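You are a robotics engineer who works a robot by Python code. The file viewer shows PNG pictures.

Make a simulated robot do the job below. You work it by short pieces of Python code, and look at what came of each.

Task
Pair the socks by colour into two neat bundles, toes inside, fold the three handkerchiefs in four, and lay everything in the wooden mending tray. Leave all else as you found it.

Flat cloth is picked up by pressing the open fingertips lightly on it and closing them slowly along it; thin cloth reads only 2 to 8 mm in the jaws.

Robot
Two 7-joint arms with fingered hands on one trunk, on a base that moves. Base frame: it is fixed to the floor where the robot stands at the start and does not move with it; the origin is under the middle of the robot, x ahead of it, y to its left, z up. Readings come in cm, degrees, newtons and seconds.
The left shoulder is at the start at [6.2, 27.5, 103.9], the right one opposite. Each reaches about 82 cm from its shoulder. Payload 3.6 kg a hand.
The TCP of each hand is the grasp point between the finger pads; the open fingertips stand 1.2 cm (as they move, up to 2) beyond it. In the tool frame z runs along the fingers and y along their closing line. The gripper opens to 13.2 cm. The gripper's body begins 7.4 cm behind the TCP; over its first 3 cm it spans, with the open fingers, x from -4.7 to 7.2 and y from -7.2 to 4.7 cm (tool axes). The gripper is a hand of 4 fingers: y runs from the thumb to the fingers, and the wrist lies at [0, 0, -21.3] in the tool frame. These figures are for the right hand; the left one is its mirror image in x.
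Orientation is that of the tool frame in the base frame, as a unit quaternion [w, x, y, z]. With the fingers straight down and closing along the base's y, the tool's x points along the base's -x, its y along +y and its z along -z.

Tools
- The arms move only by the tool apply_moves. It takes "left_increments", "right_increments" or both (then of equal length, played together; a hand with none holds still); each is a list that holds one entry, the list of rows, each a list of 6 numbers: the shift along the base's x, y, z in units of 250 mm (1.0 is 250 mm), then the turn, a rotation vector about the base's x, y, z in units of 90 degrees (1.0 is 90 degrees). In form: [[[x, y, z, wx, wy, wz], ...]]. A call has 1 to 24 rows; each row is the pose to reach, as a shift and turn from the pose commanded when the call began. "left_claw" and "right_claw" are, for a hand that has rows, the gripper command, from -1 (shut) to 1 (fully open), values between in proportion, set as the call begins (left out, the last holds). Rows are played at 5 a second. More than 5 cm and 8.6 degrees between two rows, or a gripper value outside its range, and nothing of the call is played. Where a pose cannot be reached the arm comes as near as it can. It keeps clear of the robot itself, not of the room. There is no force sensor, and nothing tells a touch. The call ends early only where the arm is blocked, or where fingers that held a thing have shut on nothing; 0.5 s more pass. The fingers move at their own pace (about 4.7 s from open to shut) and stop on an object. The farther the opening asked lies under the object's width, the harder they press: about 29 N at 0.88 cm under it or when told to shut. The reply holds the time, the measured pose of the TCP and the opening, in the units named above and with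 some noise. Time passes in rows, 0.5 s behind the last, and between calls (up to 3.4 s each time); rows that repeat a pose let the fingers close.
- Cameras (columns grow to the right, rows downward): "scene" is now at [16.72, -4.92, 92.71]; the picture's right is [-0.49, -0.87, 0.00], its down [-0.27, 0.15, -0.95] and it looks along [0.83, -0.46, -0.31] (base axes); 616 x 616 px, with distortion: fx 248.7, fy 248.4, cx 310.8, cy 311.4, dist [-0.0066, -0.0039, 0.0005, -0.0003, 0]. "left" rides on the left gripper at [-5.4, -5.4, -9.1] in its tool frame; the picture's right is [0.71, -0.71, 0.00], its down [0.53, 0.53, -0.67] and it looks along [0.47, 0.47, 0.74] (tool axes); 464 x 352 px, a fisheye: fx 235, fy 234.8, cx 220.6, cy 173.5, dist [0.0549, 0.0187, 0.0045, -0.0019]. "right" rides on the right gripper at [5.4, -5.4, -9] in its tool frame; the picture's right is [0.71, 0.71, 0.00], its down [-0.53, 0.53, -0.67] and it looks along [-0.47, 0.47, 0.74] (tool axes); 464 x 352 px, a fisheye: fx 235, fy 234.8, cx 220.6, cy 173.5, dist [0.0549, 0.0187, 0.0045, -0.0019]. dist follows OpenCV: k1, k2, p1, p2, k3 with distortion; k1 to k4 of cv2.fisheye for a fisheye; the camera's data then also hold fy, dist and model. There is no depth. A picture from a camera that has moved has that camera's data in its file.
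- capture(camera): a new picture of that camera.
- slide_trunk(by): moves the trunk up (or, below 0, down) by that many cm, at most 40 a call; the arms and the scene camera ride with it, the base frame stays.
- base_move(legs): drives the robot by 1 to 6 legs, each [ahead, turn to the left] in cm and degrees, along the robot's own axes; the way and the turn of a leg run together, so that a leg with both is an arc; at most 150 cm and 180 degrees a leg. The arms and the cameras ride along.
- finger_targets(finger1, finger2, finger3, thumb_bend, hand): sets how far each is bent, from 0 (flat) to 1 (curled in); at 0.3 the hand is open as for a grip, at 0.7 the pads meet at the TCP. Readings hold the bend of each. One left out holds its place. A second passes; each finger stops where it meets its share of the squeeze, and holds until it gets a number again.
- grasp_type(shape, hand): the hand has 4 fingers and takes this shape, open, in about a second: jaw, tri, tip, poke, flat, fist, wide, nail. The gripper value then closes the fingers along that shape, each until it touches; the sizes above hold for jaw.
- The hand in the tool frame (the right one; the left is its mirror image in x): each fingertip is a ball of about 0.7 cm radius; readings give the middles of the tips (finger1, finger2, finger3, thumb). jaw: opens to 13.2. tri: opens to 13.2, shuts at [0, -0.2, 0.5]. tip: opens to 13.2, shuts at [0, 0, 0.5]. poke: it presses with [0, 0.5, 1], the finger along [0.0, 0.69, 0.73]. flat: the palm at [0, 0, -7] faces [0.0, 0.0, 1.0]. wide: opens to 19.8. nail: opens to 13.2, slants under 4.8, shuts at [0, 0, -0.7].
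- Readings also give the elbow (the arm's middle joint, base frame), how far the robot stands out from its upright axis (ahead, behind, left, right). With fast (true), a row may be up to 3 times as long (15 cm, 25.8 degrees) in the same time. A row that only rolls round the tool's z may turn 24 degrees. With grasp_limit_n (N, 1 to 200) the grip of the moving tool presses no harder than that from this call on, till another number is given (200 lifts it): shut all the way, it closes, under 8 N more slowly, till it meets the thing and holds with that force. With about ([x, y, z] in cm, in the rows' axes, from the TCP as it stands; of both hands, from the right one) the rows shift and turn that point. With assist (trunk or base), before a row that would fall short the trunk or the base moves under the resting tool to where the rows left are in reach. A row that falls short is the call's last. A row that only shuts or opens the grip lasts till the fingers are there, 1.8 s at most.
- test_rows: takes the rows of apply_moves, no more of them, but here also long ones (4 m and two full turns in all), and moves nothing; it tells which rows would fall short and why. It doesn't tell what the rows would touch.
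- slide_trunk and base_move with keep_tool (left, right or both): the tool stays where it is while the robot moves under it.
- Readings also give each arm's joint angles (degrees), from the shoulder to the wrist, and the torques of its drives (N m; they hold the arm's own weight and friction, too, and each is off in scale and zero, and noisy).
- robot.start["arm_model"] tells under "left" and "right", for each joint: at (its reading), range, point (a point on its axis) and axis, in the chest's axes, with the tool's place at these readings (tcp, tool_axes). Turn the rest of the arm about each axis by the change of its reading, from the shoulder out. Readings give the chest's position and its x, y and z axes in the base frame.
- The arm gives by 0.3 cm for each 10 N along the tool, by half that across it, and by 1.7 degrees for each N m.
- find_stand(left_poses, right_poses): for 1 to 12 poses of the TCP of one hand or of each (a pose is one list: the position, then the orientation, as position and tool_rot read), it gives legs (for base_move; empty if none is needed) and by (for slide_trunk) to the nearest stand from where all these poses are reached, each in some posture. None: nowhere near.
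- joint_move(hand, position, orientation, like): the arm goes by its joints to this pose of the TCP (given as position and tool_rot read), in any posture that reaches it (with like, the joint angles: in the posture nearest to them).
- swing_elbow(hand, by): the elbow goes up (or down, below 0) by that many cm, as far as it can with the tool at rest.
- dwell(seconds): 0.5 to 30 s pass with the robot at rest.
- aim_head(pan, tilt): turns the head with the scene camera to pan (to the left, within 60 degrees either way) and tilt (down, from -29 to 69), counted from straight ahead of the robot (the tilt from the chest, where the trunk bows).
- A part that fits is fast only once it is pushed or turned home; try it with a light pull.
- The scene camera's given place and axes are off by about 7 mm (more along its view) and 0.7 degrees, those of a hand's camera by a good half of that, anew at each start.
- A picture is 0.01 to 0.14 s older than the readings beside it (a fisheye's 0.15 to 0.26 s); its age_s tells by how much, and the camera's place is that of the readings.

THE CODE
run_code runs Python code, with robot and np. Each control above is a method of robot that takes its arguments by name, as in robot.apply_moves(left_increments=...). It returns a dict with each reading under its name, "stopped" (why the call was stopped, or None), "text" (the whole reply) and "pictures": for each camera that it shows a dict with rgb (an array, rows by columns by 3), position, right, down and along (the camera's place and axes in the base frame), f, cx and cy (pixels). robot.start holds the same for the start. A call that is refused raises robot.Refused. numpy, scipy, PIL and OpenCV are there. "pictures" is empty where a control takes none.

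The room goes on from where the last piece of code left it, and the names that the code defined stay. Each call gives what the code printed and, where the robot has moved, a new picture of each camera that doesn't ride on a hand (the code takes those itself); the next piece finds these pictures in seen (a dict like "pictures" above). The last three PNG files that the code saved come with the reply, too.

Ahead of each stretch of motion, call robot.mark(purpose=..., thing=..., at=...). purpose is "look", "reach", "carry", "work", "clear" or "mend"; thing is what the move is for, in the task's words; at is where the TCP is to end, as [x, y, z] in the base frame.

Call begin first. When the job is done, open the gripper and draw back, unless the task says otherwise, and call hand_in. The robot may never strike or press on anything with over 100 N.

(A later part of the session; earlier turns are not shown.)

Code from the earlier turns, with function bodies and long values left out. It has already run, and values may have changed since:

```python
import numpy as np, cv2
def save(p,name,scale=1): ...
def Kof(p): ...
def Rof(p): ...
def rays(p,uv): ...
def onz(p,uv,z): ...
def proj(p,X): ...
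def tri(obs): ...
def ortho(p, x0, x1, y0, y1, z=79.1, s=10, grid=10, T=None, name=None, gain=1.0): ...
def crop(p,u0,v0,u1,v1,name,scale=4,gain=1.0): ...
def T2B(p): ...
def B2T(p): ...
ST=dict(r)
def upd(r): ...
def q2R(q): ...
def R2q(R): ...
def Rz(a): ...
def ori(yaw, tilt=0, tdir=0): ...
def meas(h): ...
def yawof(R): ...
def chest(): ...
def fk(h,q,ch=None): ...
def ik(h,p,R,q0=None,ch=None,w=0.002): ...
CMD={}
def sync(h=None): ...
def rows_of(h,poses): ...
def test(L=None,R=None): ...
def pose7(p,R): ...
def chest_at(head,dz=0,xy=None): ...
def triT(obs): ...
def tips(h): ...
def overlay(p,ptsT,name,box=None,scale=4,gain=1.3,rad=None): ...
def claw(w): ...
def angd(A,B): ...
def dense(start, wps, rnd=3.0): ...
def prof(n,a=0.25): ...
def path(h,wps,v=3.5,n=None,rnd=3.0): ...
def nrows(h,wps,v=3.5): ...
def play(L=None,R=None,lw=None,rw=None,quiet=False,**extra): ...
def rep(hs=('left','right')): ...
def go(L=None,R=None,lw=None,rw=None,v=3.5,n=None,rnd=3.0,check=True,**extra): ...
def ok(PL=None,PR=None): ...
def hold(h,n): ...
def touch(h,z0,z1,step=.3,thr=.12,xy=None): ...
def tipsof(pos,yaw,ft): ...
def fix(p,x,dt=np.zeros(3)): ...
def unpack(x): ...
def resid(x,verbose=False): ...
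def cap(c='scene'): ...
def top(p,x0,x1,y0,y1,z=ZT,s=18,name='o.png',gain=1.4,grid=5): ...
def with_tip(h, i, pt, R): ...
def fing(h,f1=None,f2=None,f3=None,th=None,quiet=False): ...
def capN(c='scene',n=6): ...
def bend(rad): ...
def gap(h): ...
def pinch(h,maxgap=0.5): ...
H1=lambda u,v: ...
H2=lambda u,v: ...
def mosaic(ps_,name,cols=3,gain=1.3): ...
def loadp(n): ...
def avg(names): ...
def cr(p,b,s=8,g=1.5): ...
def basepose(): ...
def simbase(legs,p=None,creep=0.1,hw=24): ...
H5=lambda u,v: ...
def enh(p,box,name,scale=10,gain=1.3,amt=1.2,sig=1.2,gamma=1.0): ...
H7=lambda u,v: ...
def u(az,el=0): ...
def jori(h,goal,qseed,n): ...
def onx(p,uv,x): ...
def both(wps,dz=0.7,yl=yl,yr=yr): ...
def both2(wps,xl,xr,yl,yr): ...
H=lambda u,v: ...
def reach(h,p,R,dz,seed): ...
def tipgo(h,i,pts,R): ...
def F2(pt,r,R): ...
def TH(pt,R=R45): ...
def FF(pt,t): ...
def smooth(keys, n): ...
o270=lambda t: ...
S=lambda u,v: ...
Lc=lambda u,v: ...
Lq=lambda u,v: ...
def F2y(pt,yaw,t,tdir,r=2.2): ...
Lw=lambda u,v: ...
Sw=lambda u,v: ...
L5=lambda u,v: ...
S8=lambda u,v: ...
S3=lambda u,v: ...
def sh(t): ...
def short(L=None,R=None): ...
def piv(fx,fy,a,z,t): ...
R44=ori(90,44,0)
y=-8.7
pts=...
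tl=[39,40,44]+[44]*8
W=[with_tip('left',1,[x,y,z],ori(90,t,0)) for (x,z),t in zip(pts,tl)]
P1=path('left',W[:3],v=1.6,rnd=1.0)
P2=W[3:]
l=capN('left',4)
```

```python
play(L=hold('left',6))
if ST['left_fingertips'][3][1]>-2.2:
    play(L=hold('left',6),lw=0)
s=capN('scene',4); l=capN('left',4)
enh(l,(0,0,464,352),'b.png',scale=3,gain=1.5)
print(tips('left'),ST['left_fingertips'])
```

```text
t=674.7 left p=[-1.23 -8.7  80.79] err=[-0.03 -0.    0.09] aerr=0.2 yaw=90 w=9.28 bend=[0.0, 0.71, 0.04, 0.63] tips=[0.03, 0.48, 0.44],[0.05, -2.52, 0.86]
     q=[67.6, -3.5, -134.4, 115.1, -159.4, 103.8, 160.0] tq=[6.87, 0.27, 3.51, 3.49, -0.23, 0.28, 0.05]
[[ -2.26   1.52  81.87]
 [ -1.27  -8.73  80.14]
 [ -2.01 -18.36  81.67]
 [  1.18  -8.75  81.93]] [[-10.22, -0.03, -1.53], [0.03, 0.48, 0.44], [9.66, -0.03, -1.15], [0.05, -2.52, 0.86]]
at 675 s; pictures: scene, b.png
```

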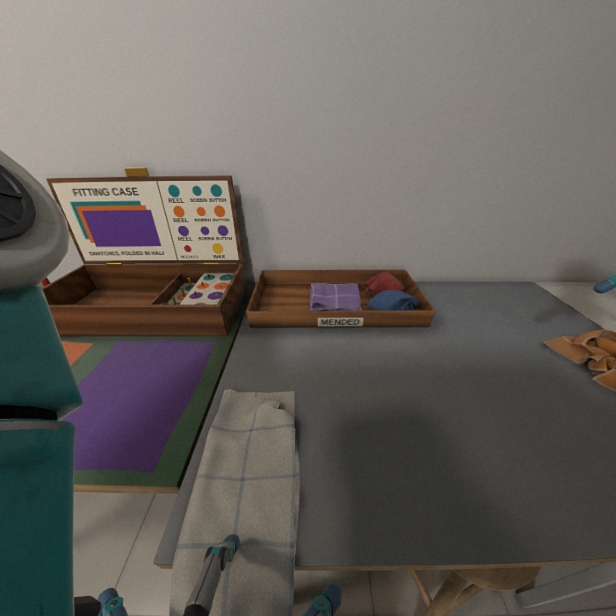

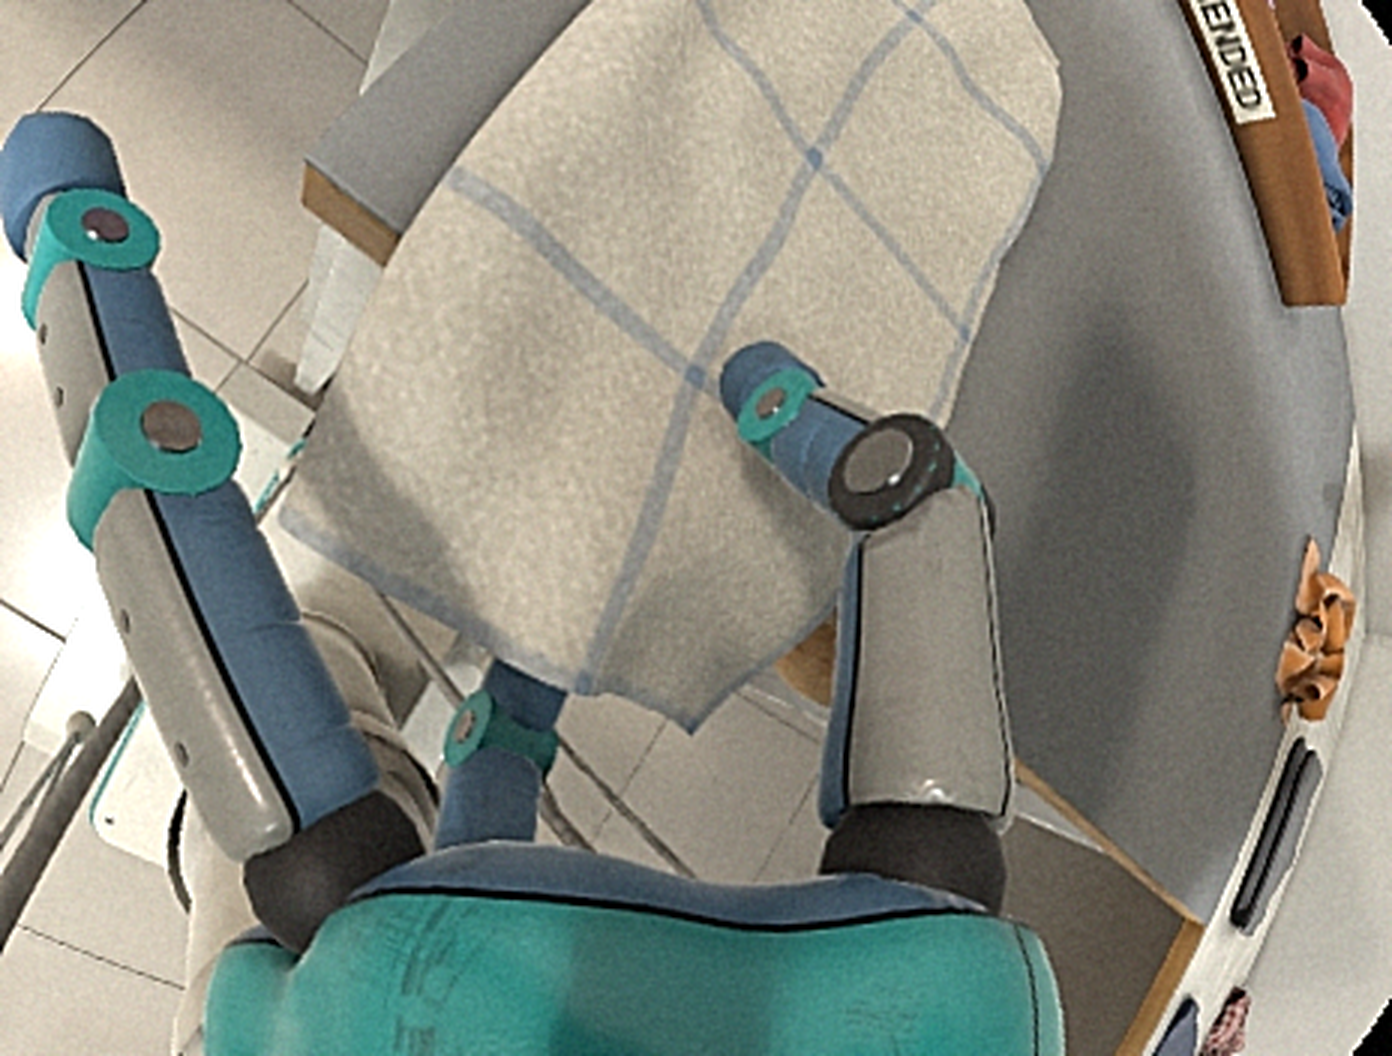

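```python
play(L=hold('left',3))
fing('left',f2=0.80,th=0.80)
s=capN('scene',4); l=capN('left',4)
enh(l,(0,0,464,352),'b.png',scale=3,gain=1.5)
print(tips('left'),ST['left_fingertips'])
```

```text
t=675.5 left p=[-1.23 -8.7  80.79] err=[-0.03 -0.    0.09] aerr=0.2 yaw=90 w=8.96 bend=[0.0, 0.71, 0.04, 0.7] tips=[0.03, 0.48, 0.44],[0.03, -0.99, 0.53]
     q=[67.6, -3.5, -134.4, 115.1, -159.4, 103.8, 160.0] tq=[6.82, -0.08, 3.19, 3.59, -0.22, 0.27, 0.01]
left [0.0, 0.67, 0.04, 0.72] [[-10.22, -0.03, -1.53], [0.04, 1.04, 0.57], [9.66, -0.03, -1.15], [-0.03, -0.16, 0.16]]
[[ -2.28   1.52  81.88]
 [ -1.58  -8.74  79.66]
 [ -1.99 -18.36  81.67]
 [ -1.    -8.67  80.79]] [[-10.22, -0.03, -1.53], [0.04, 1.04, 0.57], [9.66, -0.03, -1.15], [-0.03, -0.16, 0.16]]
at 677 s; pictures: scene, b.png
```

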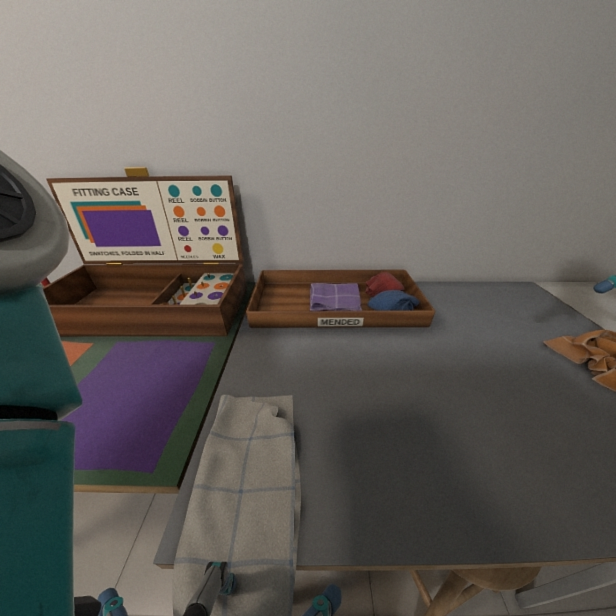

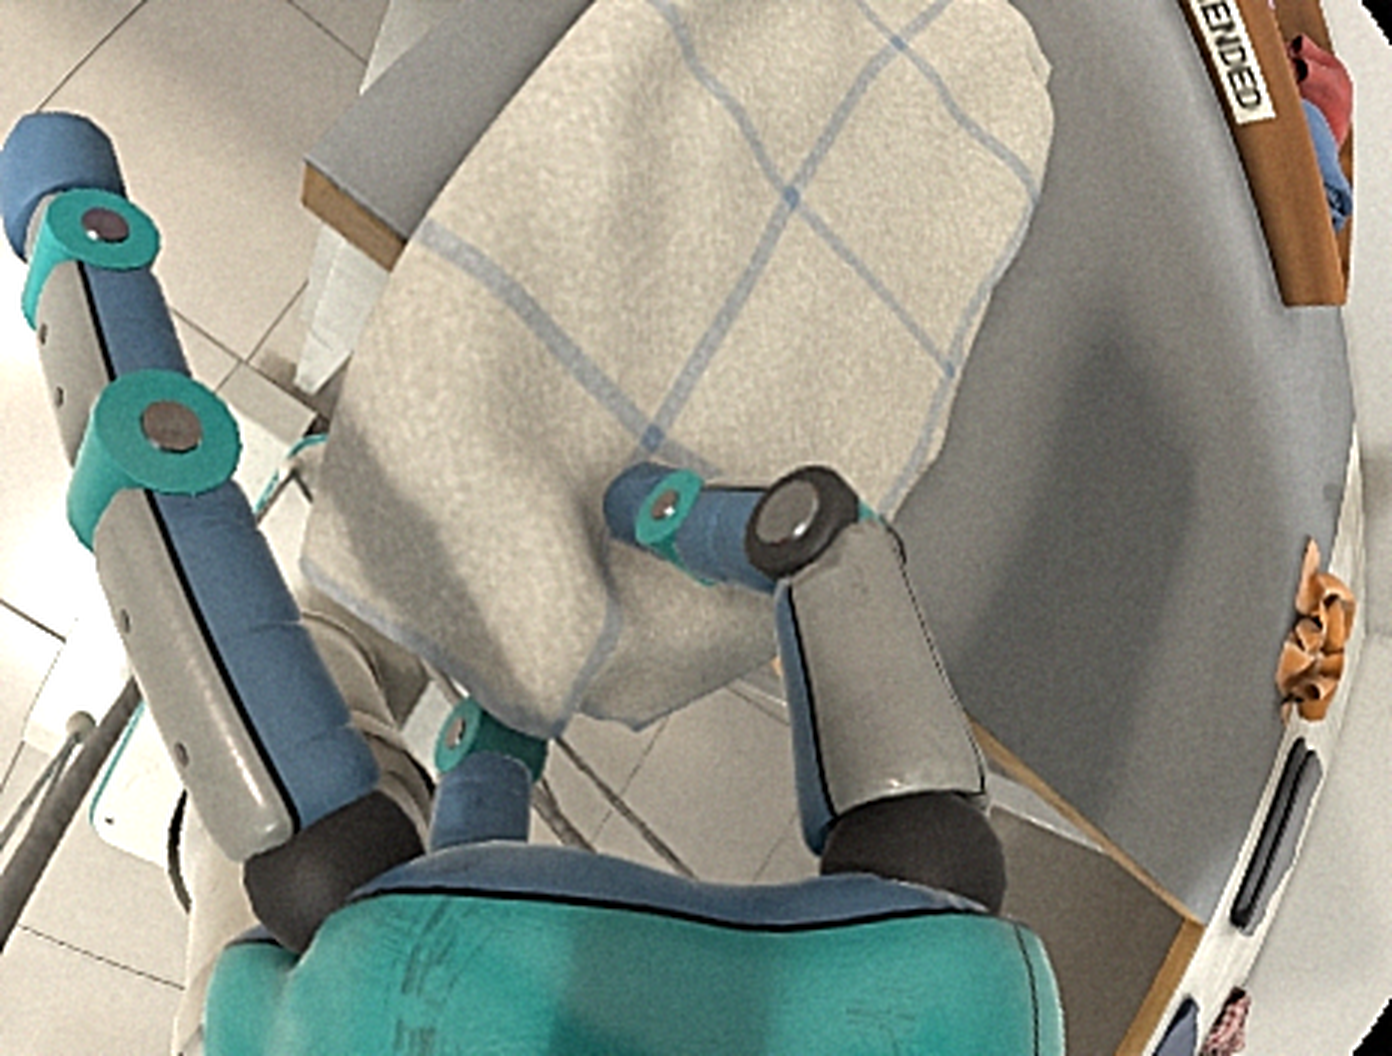

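```python
robot.mark(purpose='carry',thing='white handkerchief',at=list(T2B([22,-8.7,106])))
fing('left',f1=0.5,f3=0.5)
W=[([-0.5,-8.7,84],R44),([4,-8.7,91],ori(90,47,0)),([13,-8.7,100.5],ori(90,55,0)),([22,-8.7,106],ori(90,65,0))]
go(L=W,v=2.2)
s=capN('scene',4); l=capN('left',4)
enh(l,(0,0,464,352),'b.png',scale=3,gain=1.5)
enh(s,(120,200,400,480),'a.png',scale=4,gain=1.5)
print(tips('left'),ST['left_fingertips'])
```

```text
left [0.16, 0.65, 0.23, 0.77] [[-8.63, -0.01, -0.18], [-0.03, 1.32, 0.77], [8.05, 0.01, 0.1], [0.01, 0.21, 0.1]]
NOT PLAYED: ["left hand would fall short: row 7, 8, 9, 10, 11, 12, 13, 14, 15, 16, 17, 18, 19, 20 (row 7: the arm would meet the robot's body; short by 0.7 cm and 0.0 degrees; another posture of the arm reaches the last pose; with assist the robot looks for a place from which the rows are in reach)"]
[[ -1.34  -0.07  80.89]
 [ -1.64  -8.68  79.32]
 [ -1.17 -16.75  80.74]
 [ -1.31  -8.71  80.57]] [[-8.63, -0.01, -0.18], [-0.03, 1.32, 0.77], [8.05, 0.01, 0.1], [0.01, 0.21, 0.1]]
at 679 s; pictures: scene, b.png, a.png
```

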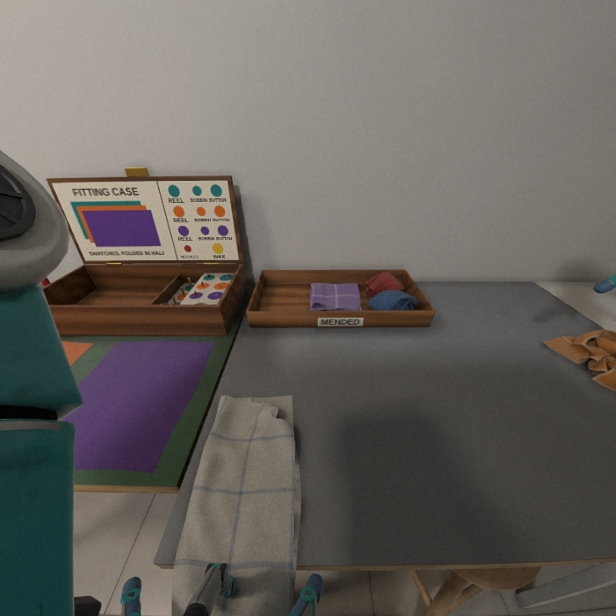

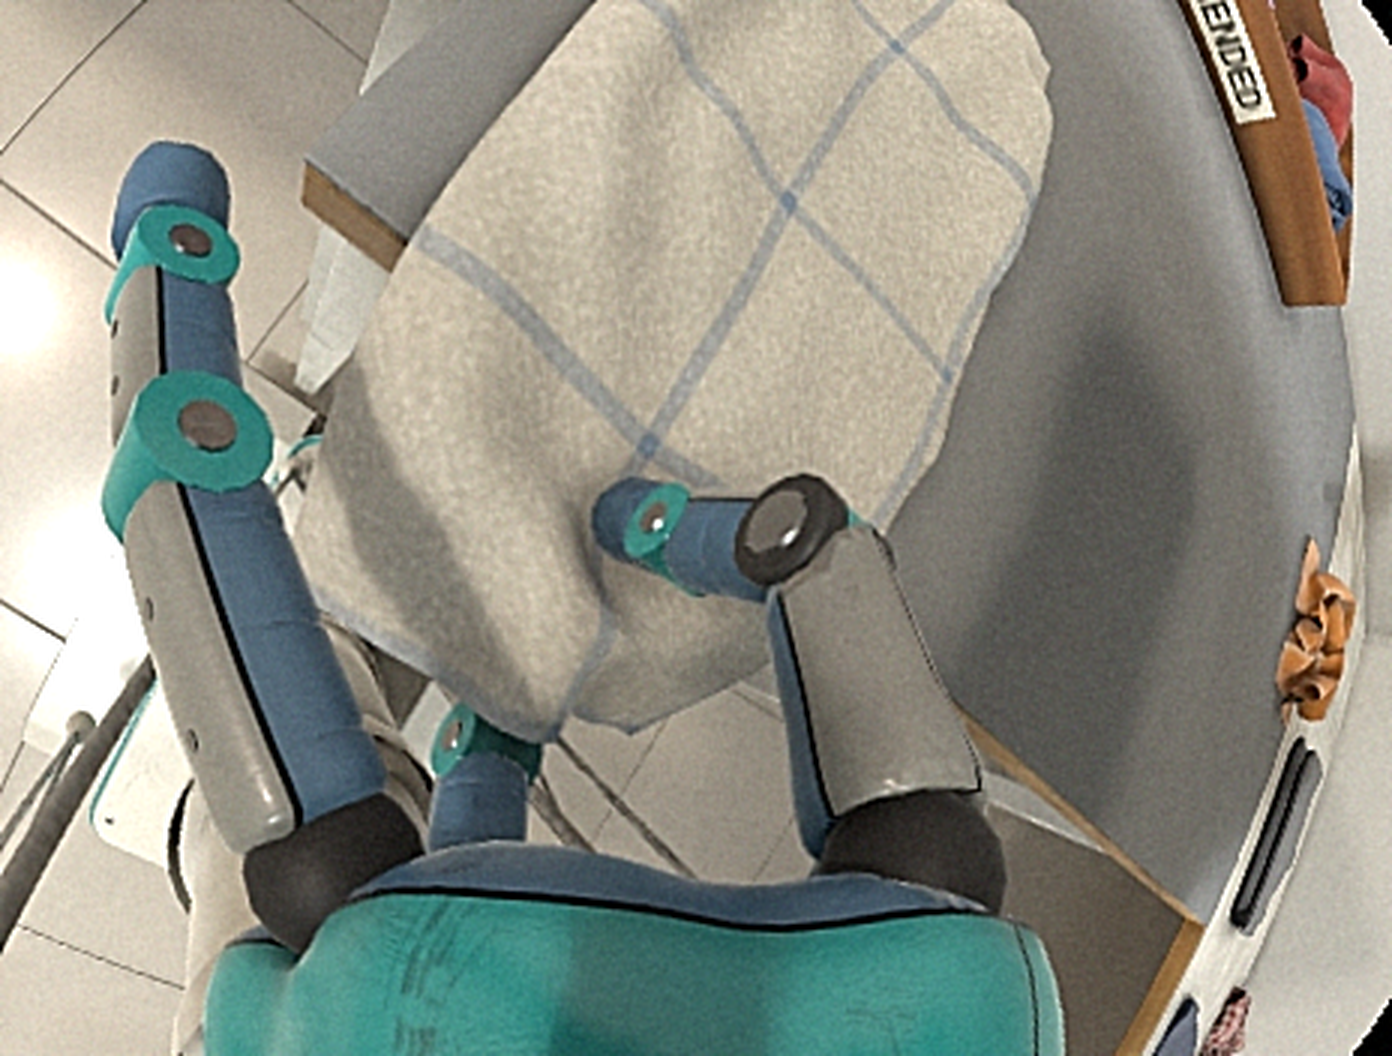

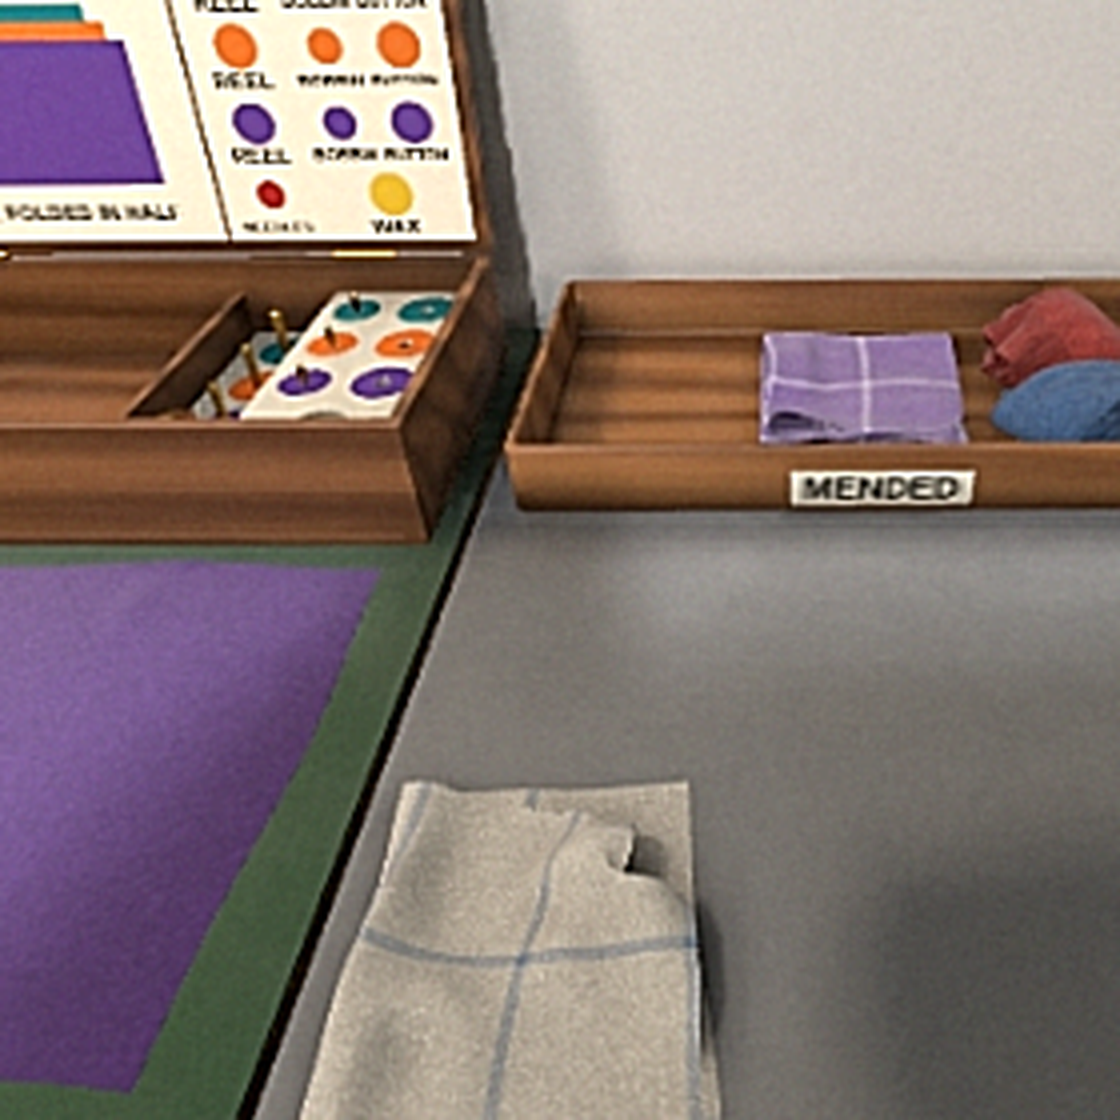

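```python
cands=[[([1.5,-8.7,83.5],R44),([7,-8.7,90],ori(90,48,0)),([14,-8.7,98.5],ori(90,55,0)),([23,-8.7,106],ori(90,65,0))],
       [([1.5,-7.7,83.5],R44),([8,-6,90],ori(90,50,0)),([15,-6,98.5],ori(90,58,0)),([23,-7,106],ori(90,65,0))],
       [([2,-7.7,83],R44),([10,-6,89],ori(90,50,0)),([18,-6,98],ori(90,58,0)),([24,-7,106],ori(90,65,0))]]
for W in cands:
    PL=path('left',W,v=2.2); t=short(L=PL[:24]); print(len(PL),t)
    if t=='ok': break
if t=='ok':
    fing('left',f2=0.86,th=0.74)
    play(L=PL)
    s=capN('scene',4); l=capN('left',4)
    enh(l,(0,0,464,352),'b.png',scale=3,gain=1.5)
    enh(s,(120,200,400,480),'a.png',scale=4,gain=1.5)
    print(tips('left'),ST['left_fingertips'])
```

```text
20 ok
left [0.35, 0.67, 0.38, 0.73] [[-6.42, -0.07, 0.77], [0.04, 1.27, 0.56], [5.91, 0.05, 0.89], [0.02, -0.09, 0.2]]
t=685.1 left p=[ 22.97  -8.71 106.04] err=[-0.03 -0.01  0.04] aerr=0.2 yaw=90 w=3.72 bend=[0.42, 0.68, 0.5, 0.72] tips=[0.05, 1.07, 0.45],[-0.01, -0.2, 0.16]
     q=[106.2, 24.8, -118.7, 125.1, -153.3, 90.6, 143.0] tq=[11.11, 3.91, 3.94, 0.62, -0.49, 0.44, 0.0]
[[ 23.71  -3.44 105.73]
 [ 22.92  -8.76 104.88]
 [ 23.36 -12.72 105.78]
 [ 23.2   -8.7  106.15]] [[-5.27, -0.04, 0.79], [0.05, 1.07, 0.45], [4.01, 0.07, 0.47], [-0.01, -0.2, 0.16]]
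at 687 s; pictures: scene, b.png, a.png
```

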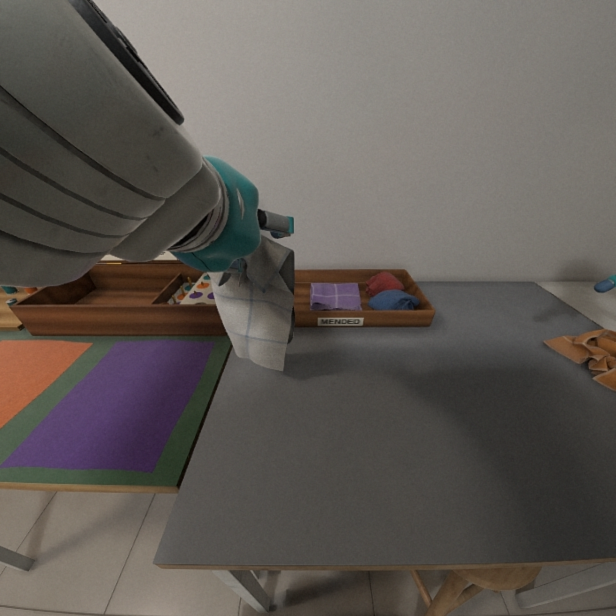

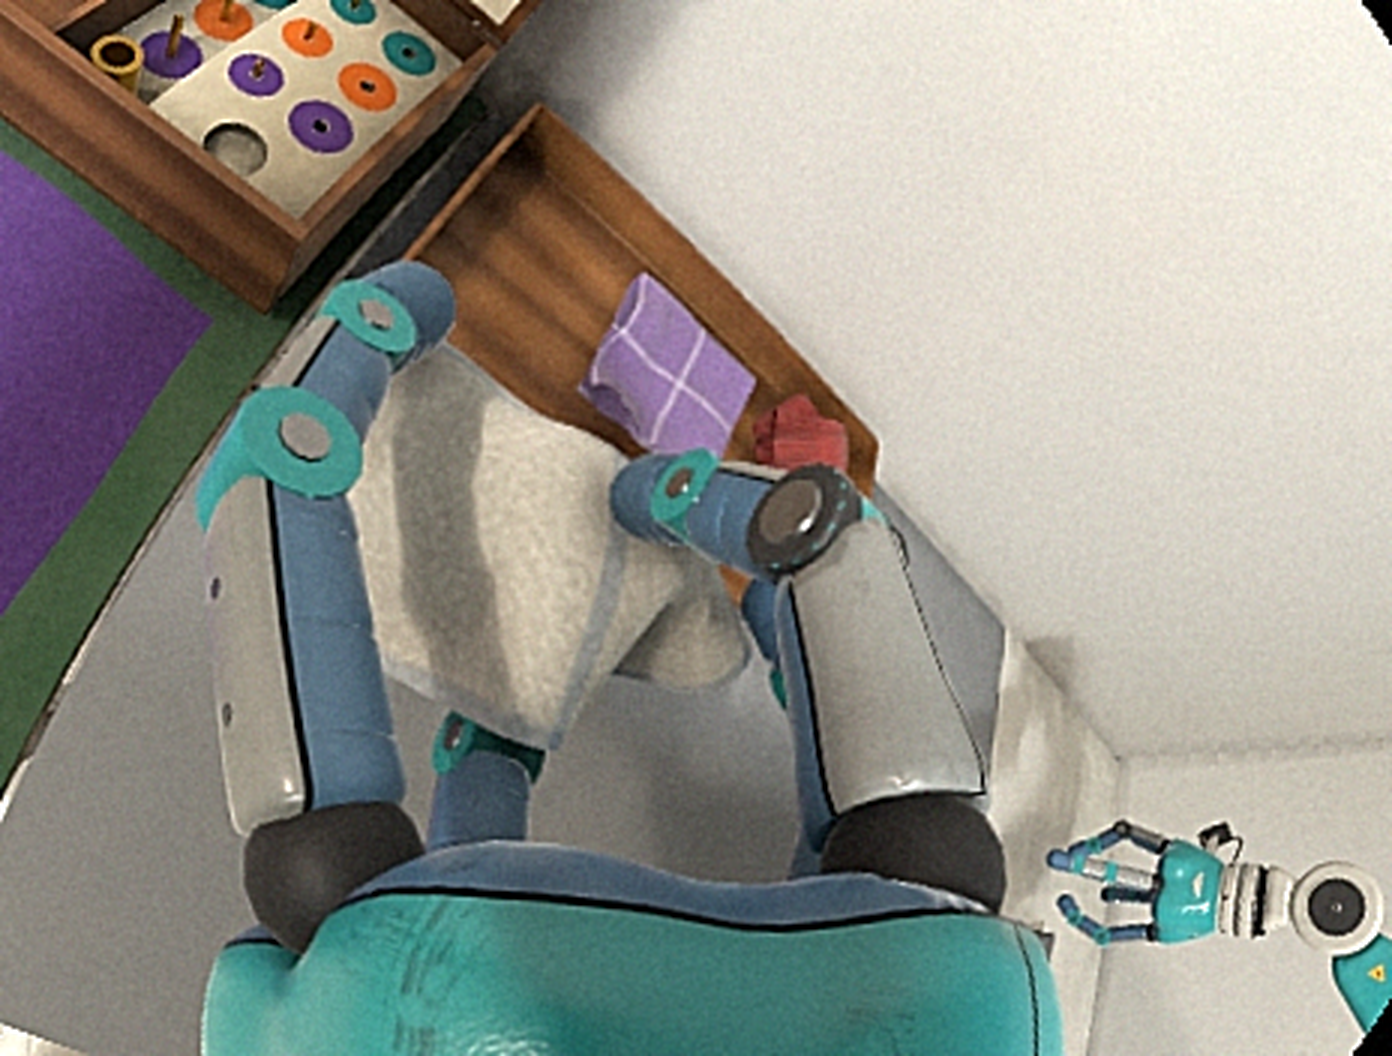

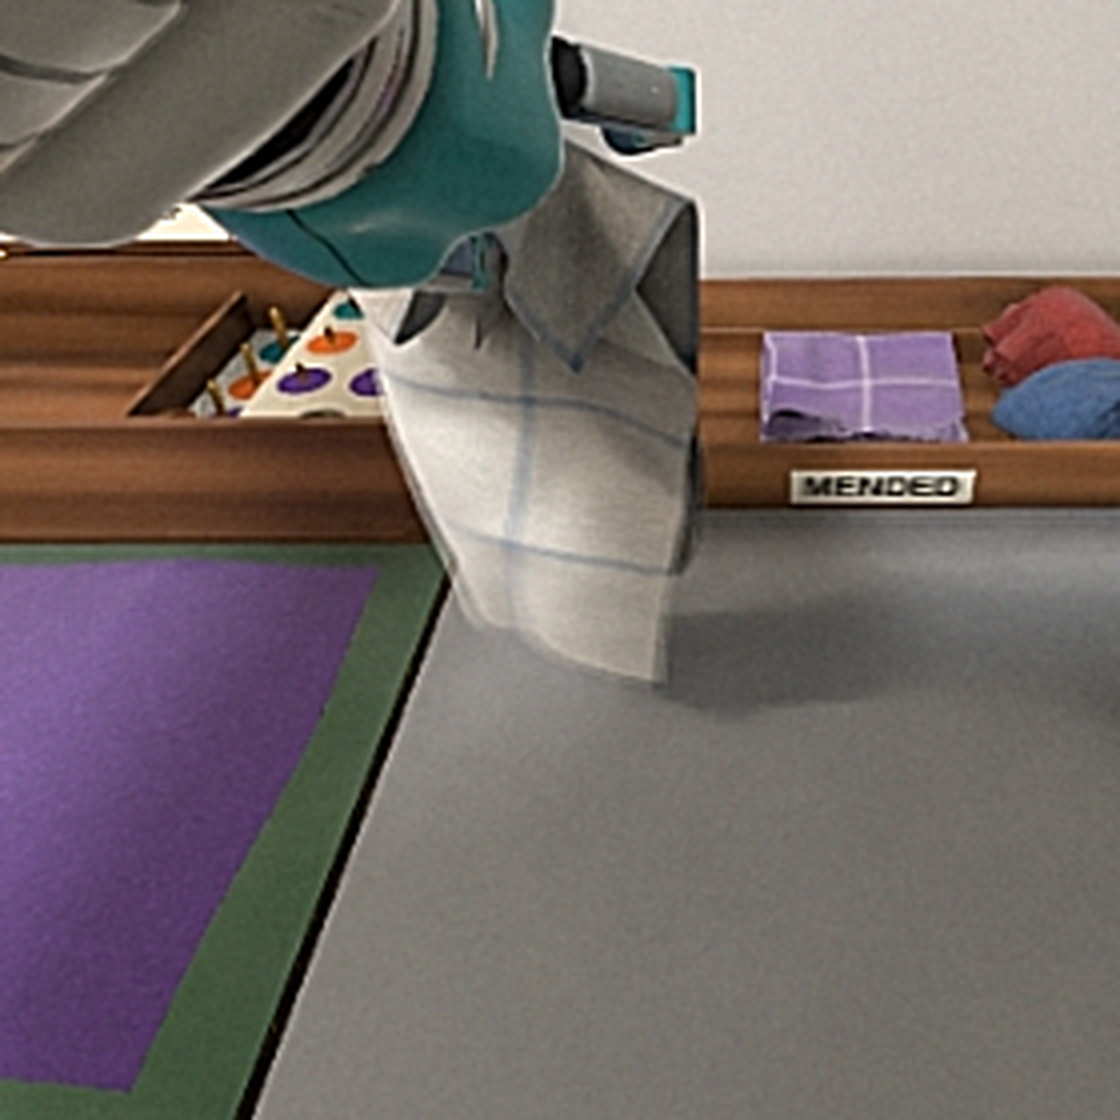

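```python
robot.mark(purpose='carry',thing='white handkerchief',at=list(T2B([30,-10,108.5])))
K=smooth([[0,23,-8.7,106,90,65],[1,25,-9,106.6,45,56],[2,26.5,-9.3,107.2,0,52],[3,28,-9.6,107.8,-45,58],[4,29.3,-9.9,108.3,-85,72],[4.5,30,-10,108.5,-90,80]],32)
PL=[([x,y_,z],ori(a,t,0)) for x,y_,z,a,t in K]
print(short(L=PL[::2]+[PL[-1]]), max(angd(PL[i][1],PL[i+1][1]) for i in range(len(PL)-1)))
```

```text
ok 8.63122840005907
at 687 s; pictures: scene
```

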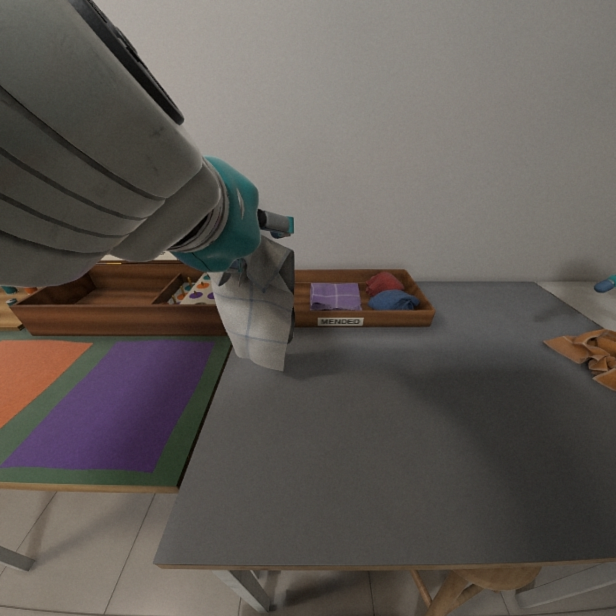

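```python
K=smooth([[0,23,-8.7,106,90,65],[1,25,-9,106.6,45,56],[2,26.5,-9.3,107.2,0,52],[3,28,-9.6,107.8,-45,58],[4,29.3,-9.9,108.3,-85,72],[4.5,30,-10,108.5,-90,80]],34)
PL=[([x,y_,z],ori(a,t,0)) for x,y_,z,a,t in K]
play(L=PL)
s=capN('scene',3); l=capN('left',3)
enh(l,(0,0,464,352),'b.png',scale=3,gain=1.5)
enh(s,(170,170,400,400),'a.png',scale=5,gain=1.6)
print(tips('left'),ST['left_fingertips'])
```

```text
t=694.5 left p=[ 29.96 -10.   108.5 ] err=[-0.04 -0.    0.  ] aerr=0.4 yaw=-90 w=3.72 bend=[0.42, 0.68, 0.5, 0.72] tips=[0.05, 1.07, 0.45],[-0.01, -0.2, 0.16]
     q=[117.3, 10.2, -135.2, 110.9, -152.7, 85.5, -20.7] tq=[11.53, 5.74, 2.0, -0.6, -0.31, 0.51, 0.08]
[[ 30.75 -15.27 108.31]
 [ 30.59  -9.95 109.47]
 [ 30.41  -5.99 108.49]
 [ 30.08 -10.01 108.27]] [[-5.27, -0.04, 0.79], [0.05, 1.07, 0.45], [4.01, 0.07, 0.47], [-0.01, -0.2, 0.16]]
at 695 s; pictures: scene, b.png, a.png
```

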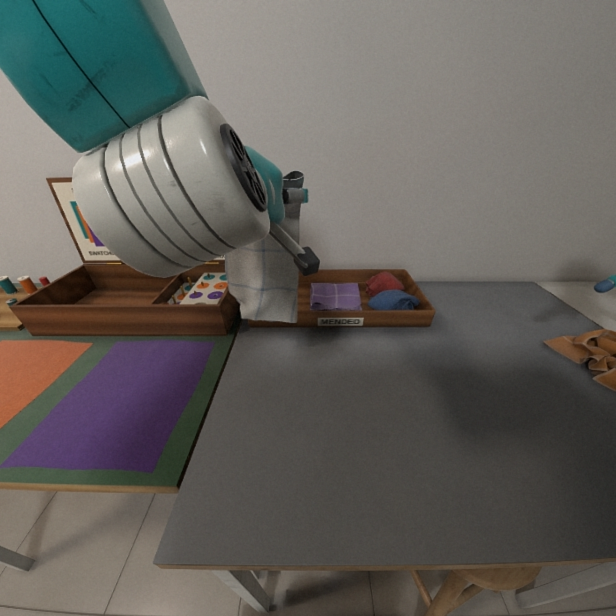

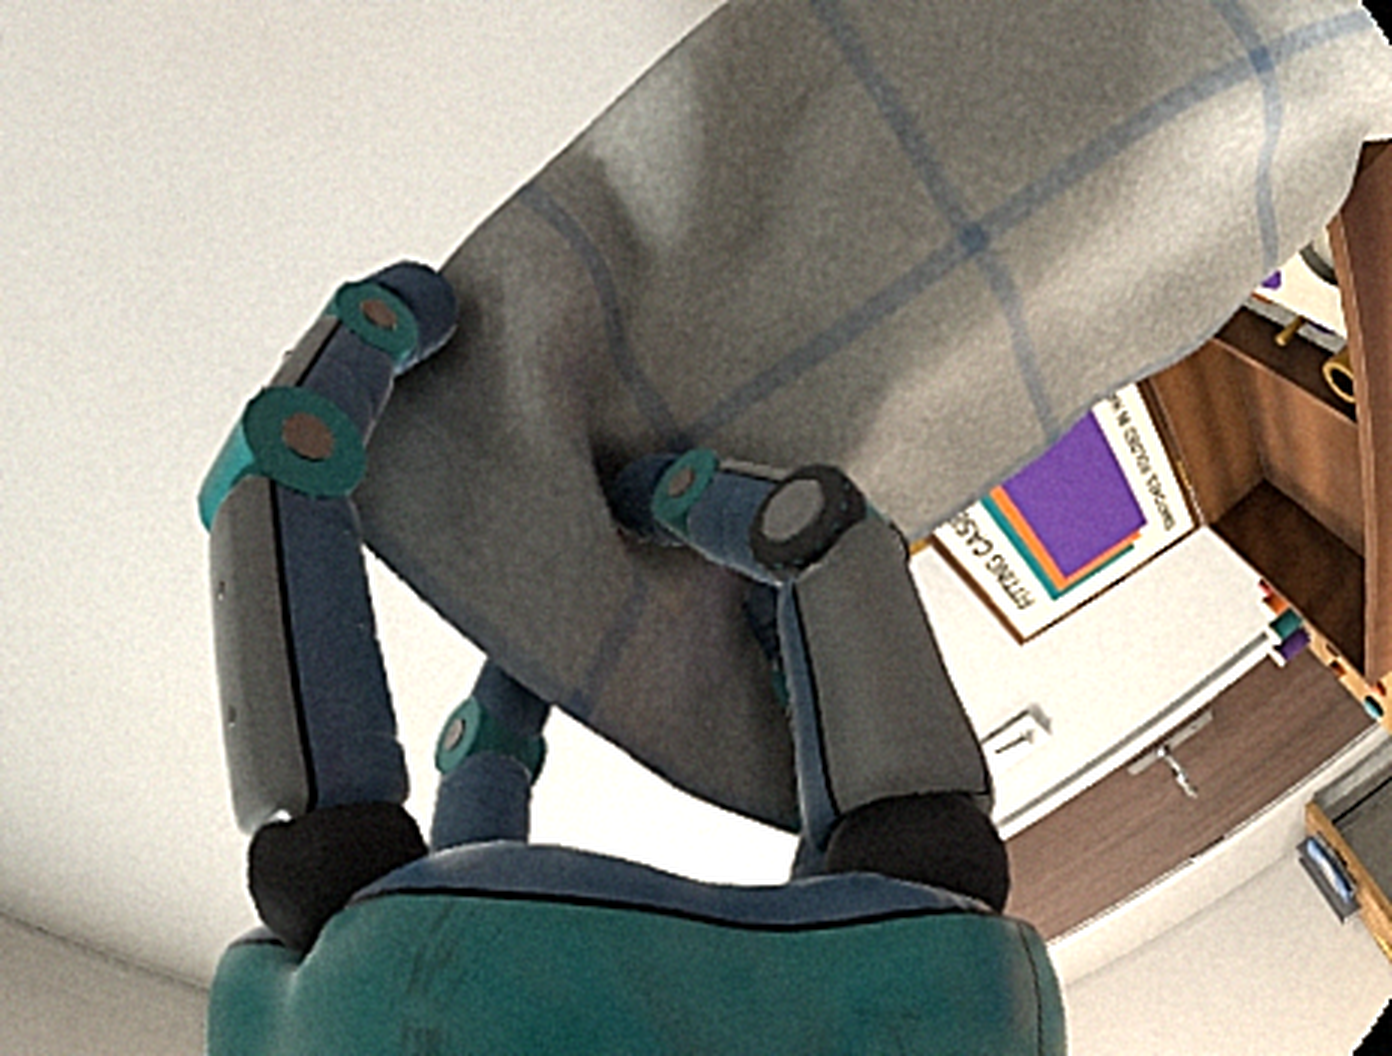

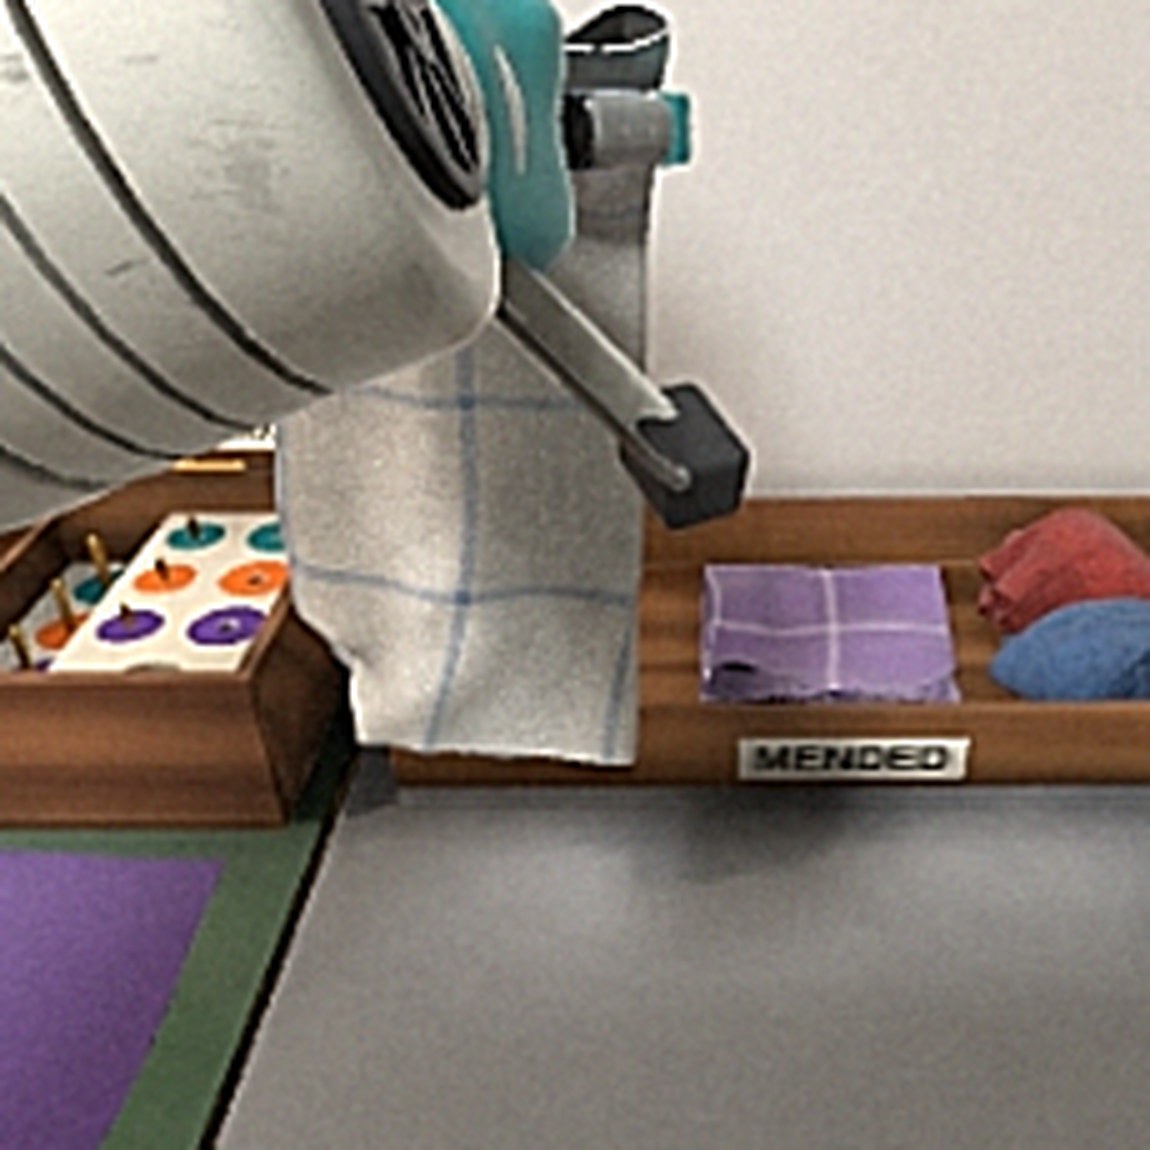

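```python
s=capN('scene',8); r_=capN('right',6)
enh(s,(215,260,310,335),'a.png',scale=12,gain=1.7)
enh(r_,(0,0,464,352),'b.png',scale=3,gain=1.5)
print(proj(r_,T2B(np.array([[31,-10,108],[31,-10,88]]))))
print(onx(s,[[241,318],[296.5,322.5],[228,288],[240,302],[256,319],[262.5,290],[263,250]],31.5))
```

```text
[[ -5.41 348.43]
 [ 35.41 269.86]]
[[ 31.5   -4.1   88.17]
 [ 31.5  -14.21  87.04]
 [ 31.5   -2.95  94.47]
 [ 31.5   -4.5   91.65]
 [ 31.5   -6.81  87.91]
 [ 31.5   -8.71  94.03]
 [ 31.5   -9.6  101.09]]
at 695 s; pictures: a.png, b.png
```

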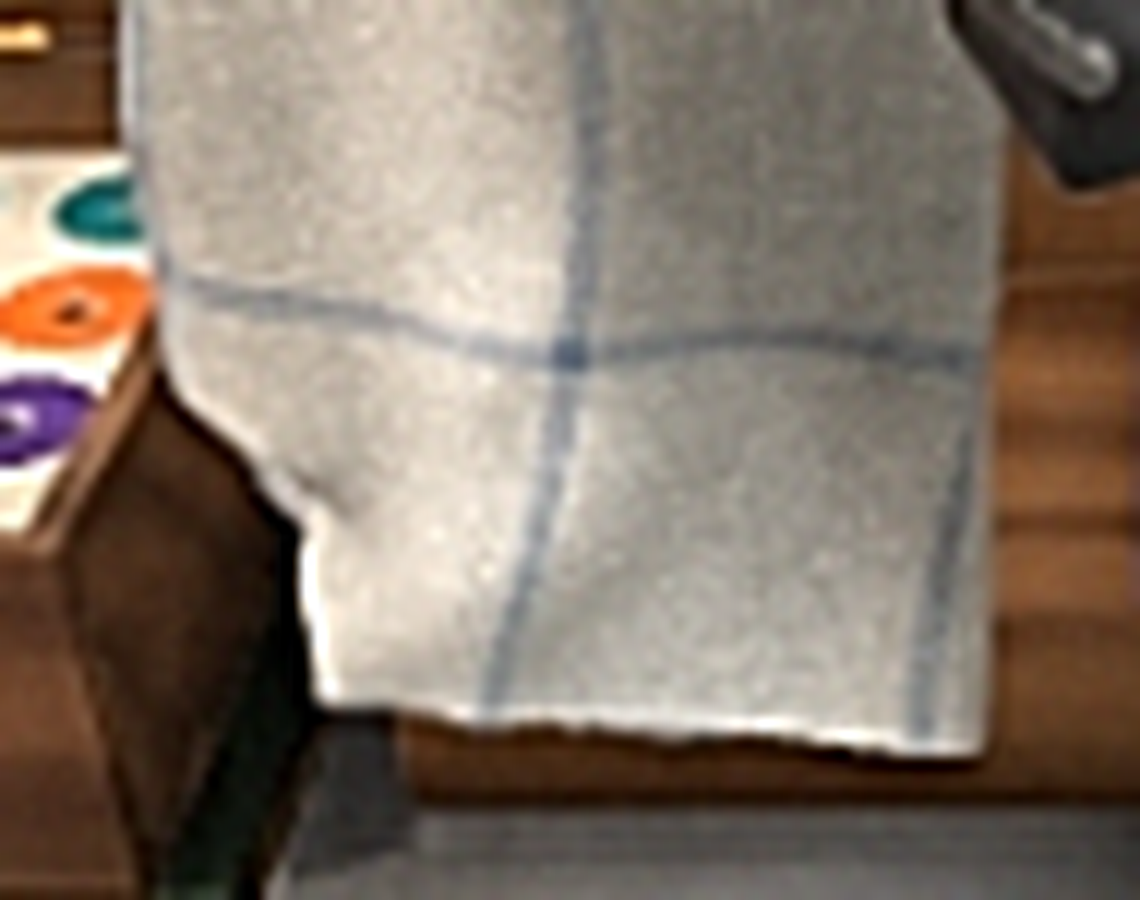

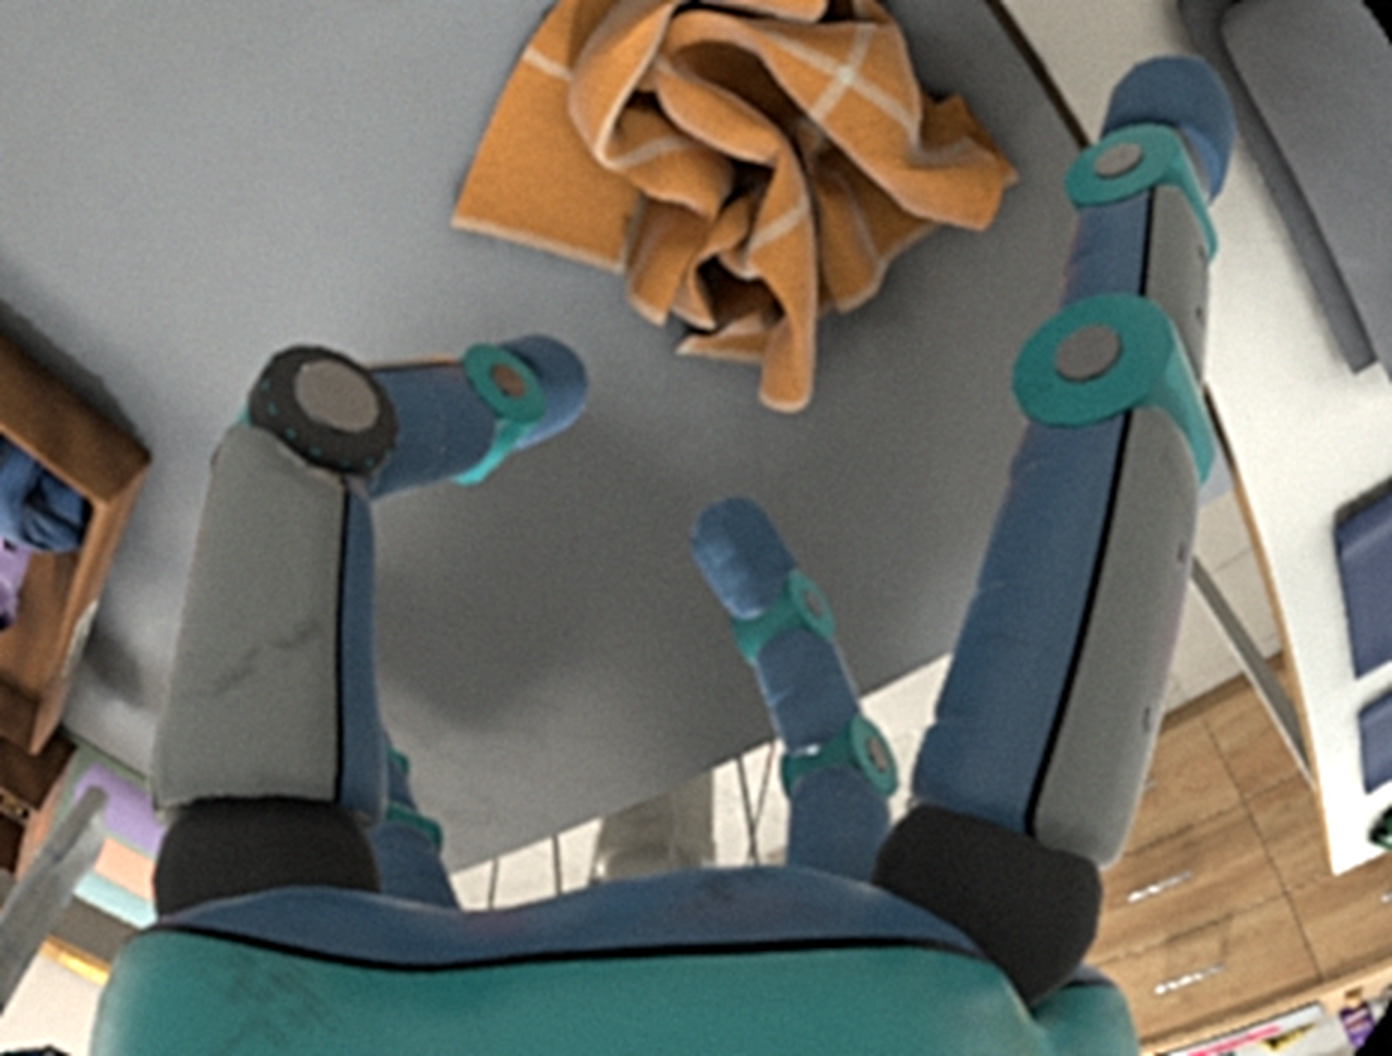

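```python
def laypath(y0,t0,td0,t1,td1,yaw=-5):
    return [([27,-14,107.5],ori(-60,45,0)),([23,y0-0.7,103.5],ori(yaw,t0,td0)),([22.5,y0+0.8,100],ori(yaw,t0,td0)),([22,y0+6.5,94.2],ori(yaw,(t0+t1)/2,td0)),([21.5,y0+12.5,88.8],ori(yaw,t1,td1)),([21,y0+17.5,85],ori(yaw,t1,td1))]
for a in [(-22,15,0,10,0),(-24,15,0,10,0),(-26,15,0,10,0),(-24,25,0,10,0),(-24,20,-45,10,0),(-26,20,-45,10,0),(-27,25,-60,10,0)]:
    P=path('left',laypath(*a),n=24); print(a,short(L=P))
```

```text
(-22, 15, 0, 10, 0) ok
(-24, 15, 0, 10, 0) ok
(-26, 15, 0, 10, 0) ok
(-24, 25, 0, 10, 0) ok
(-24, 20, -45, 10, 0) ok
(-26, 20, -45, 10, 0) ok
(-27, 25, -60, 10, 0) ok
at 695 s; pictures: scene
```

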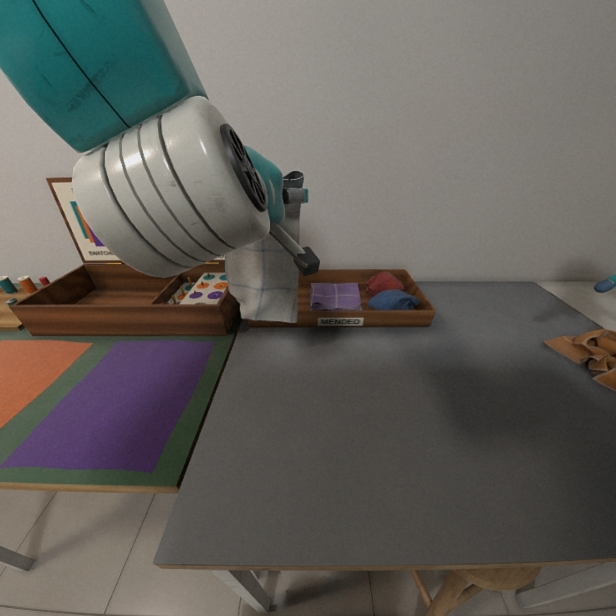

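```python
robot.mark(purpose='mend',thing='white handkerchief',at=list(T2B([21,-8.5,85.5])))
W=[([27,-14,107.5],ori(-60,45,0)),([22.5,-26.5,104],ori(-3,8,0)),([22.3,-26.5,102],ori(-3,6,0))]
PL1=path('left',W,v=3.0); print(len(PL1),short(L=PL1[::2]+[PL1[-1]]))
CMD0=dict(CMD); CMD['left']=PL1[-1]
W2_=[([22.2,-25,99.6],ori(-3,5,0)),([22,-19.5,94.2],ori(-3,4,0)),([22,-13.5,88.9],ori(-3,3,0)),([22,-8.7,85.5],ori(-3,3,0))]
PL2=path('left',W2_,v=2.4); CMD.update(CMD0)
PL=PL1+PL2; print(len(PL))
PRw=path('right',[([18,-55,94],ori(110,25,45)),([11,-34,87],ori(135,45,45))],n=20)
PR=hold('right',len(PL)-20)+PRw
print(ok(PL,PR))
```

```text
27 ok
40
True
at 695 s; pictures: scene
```

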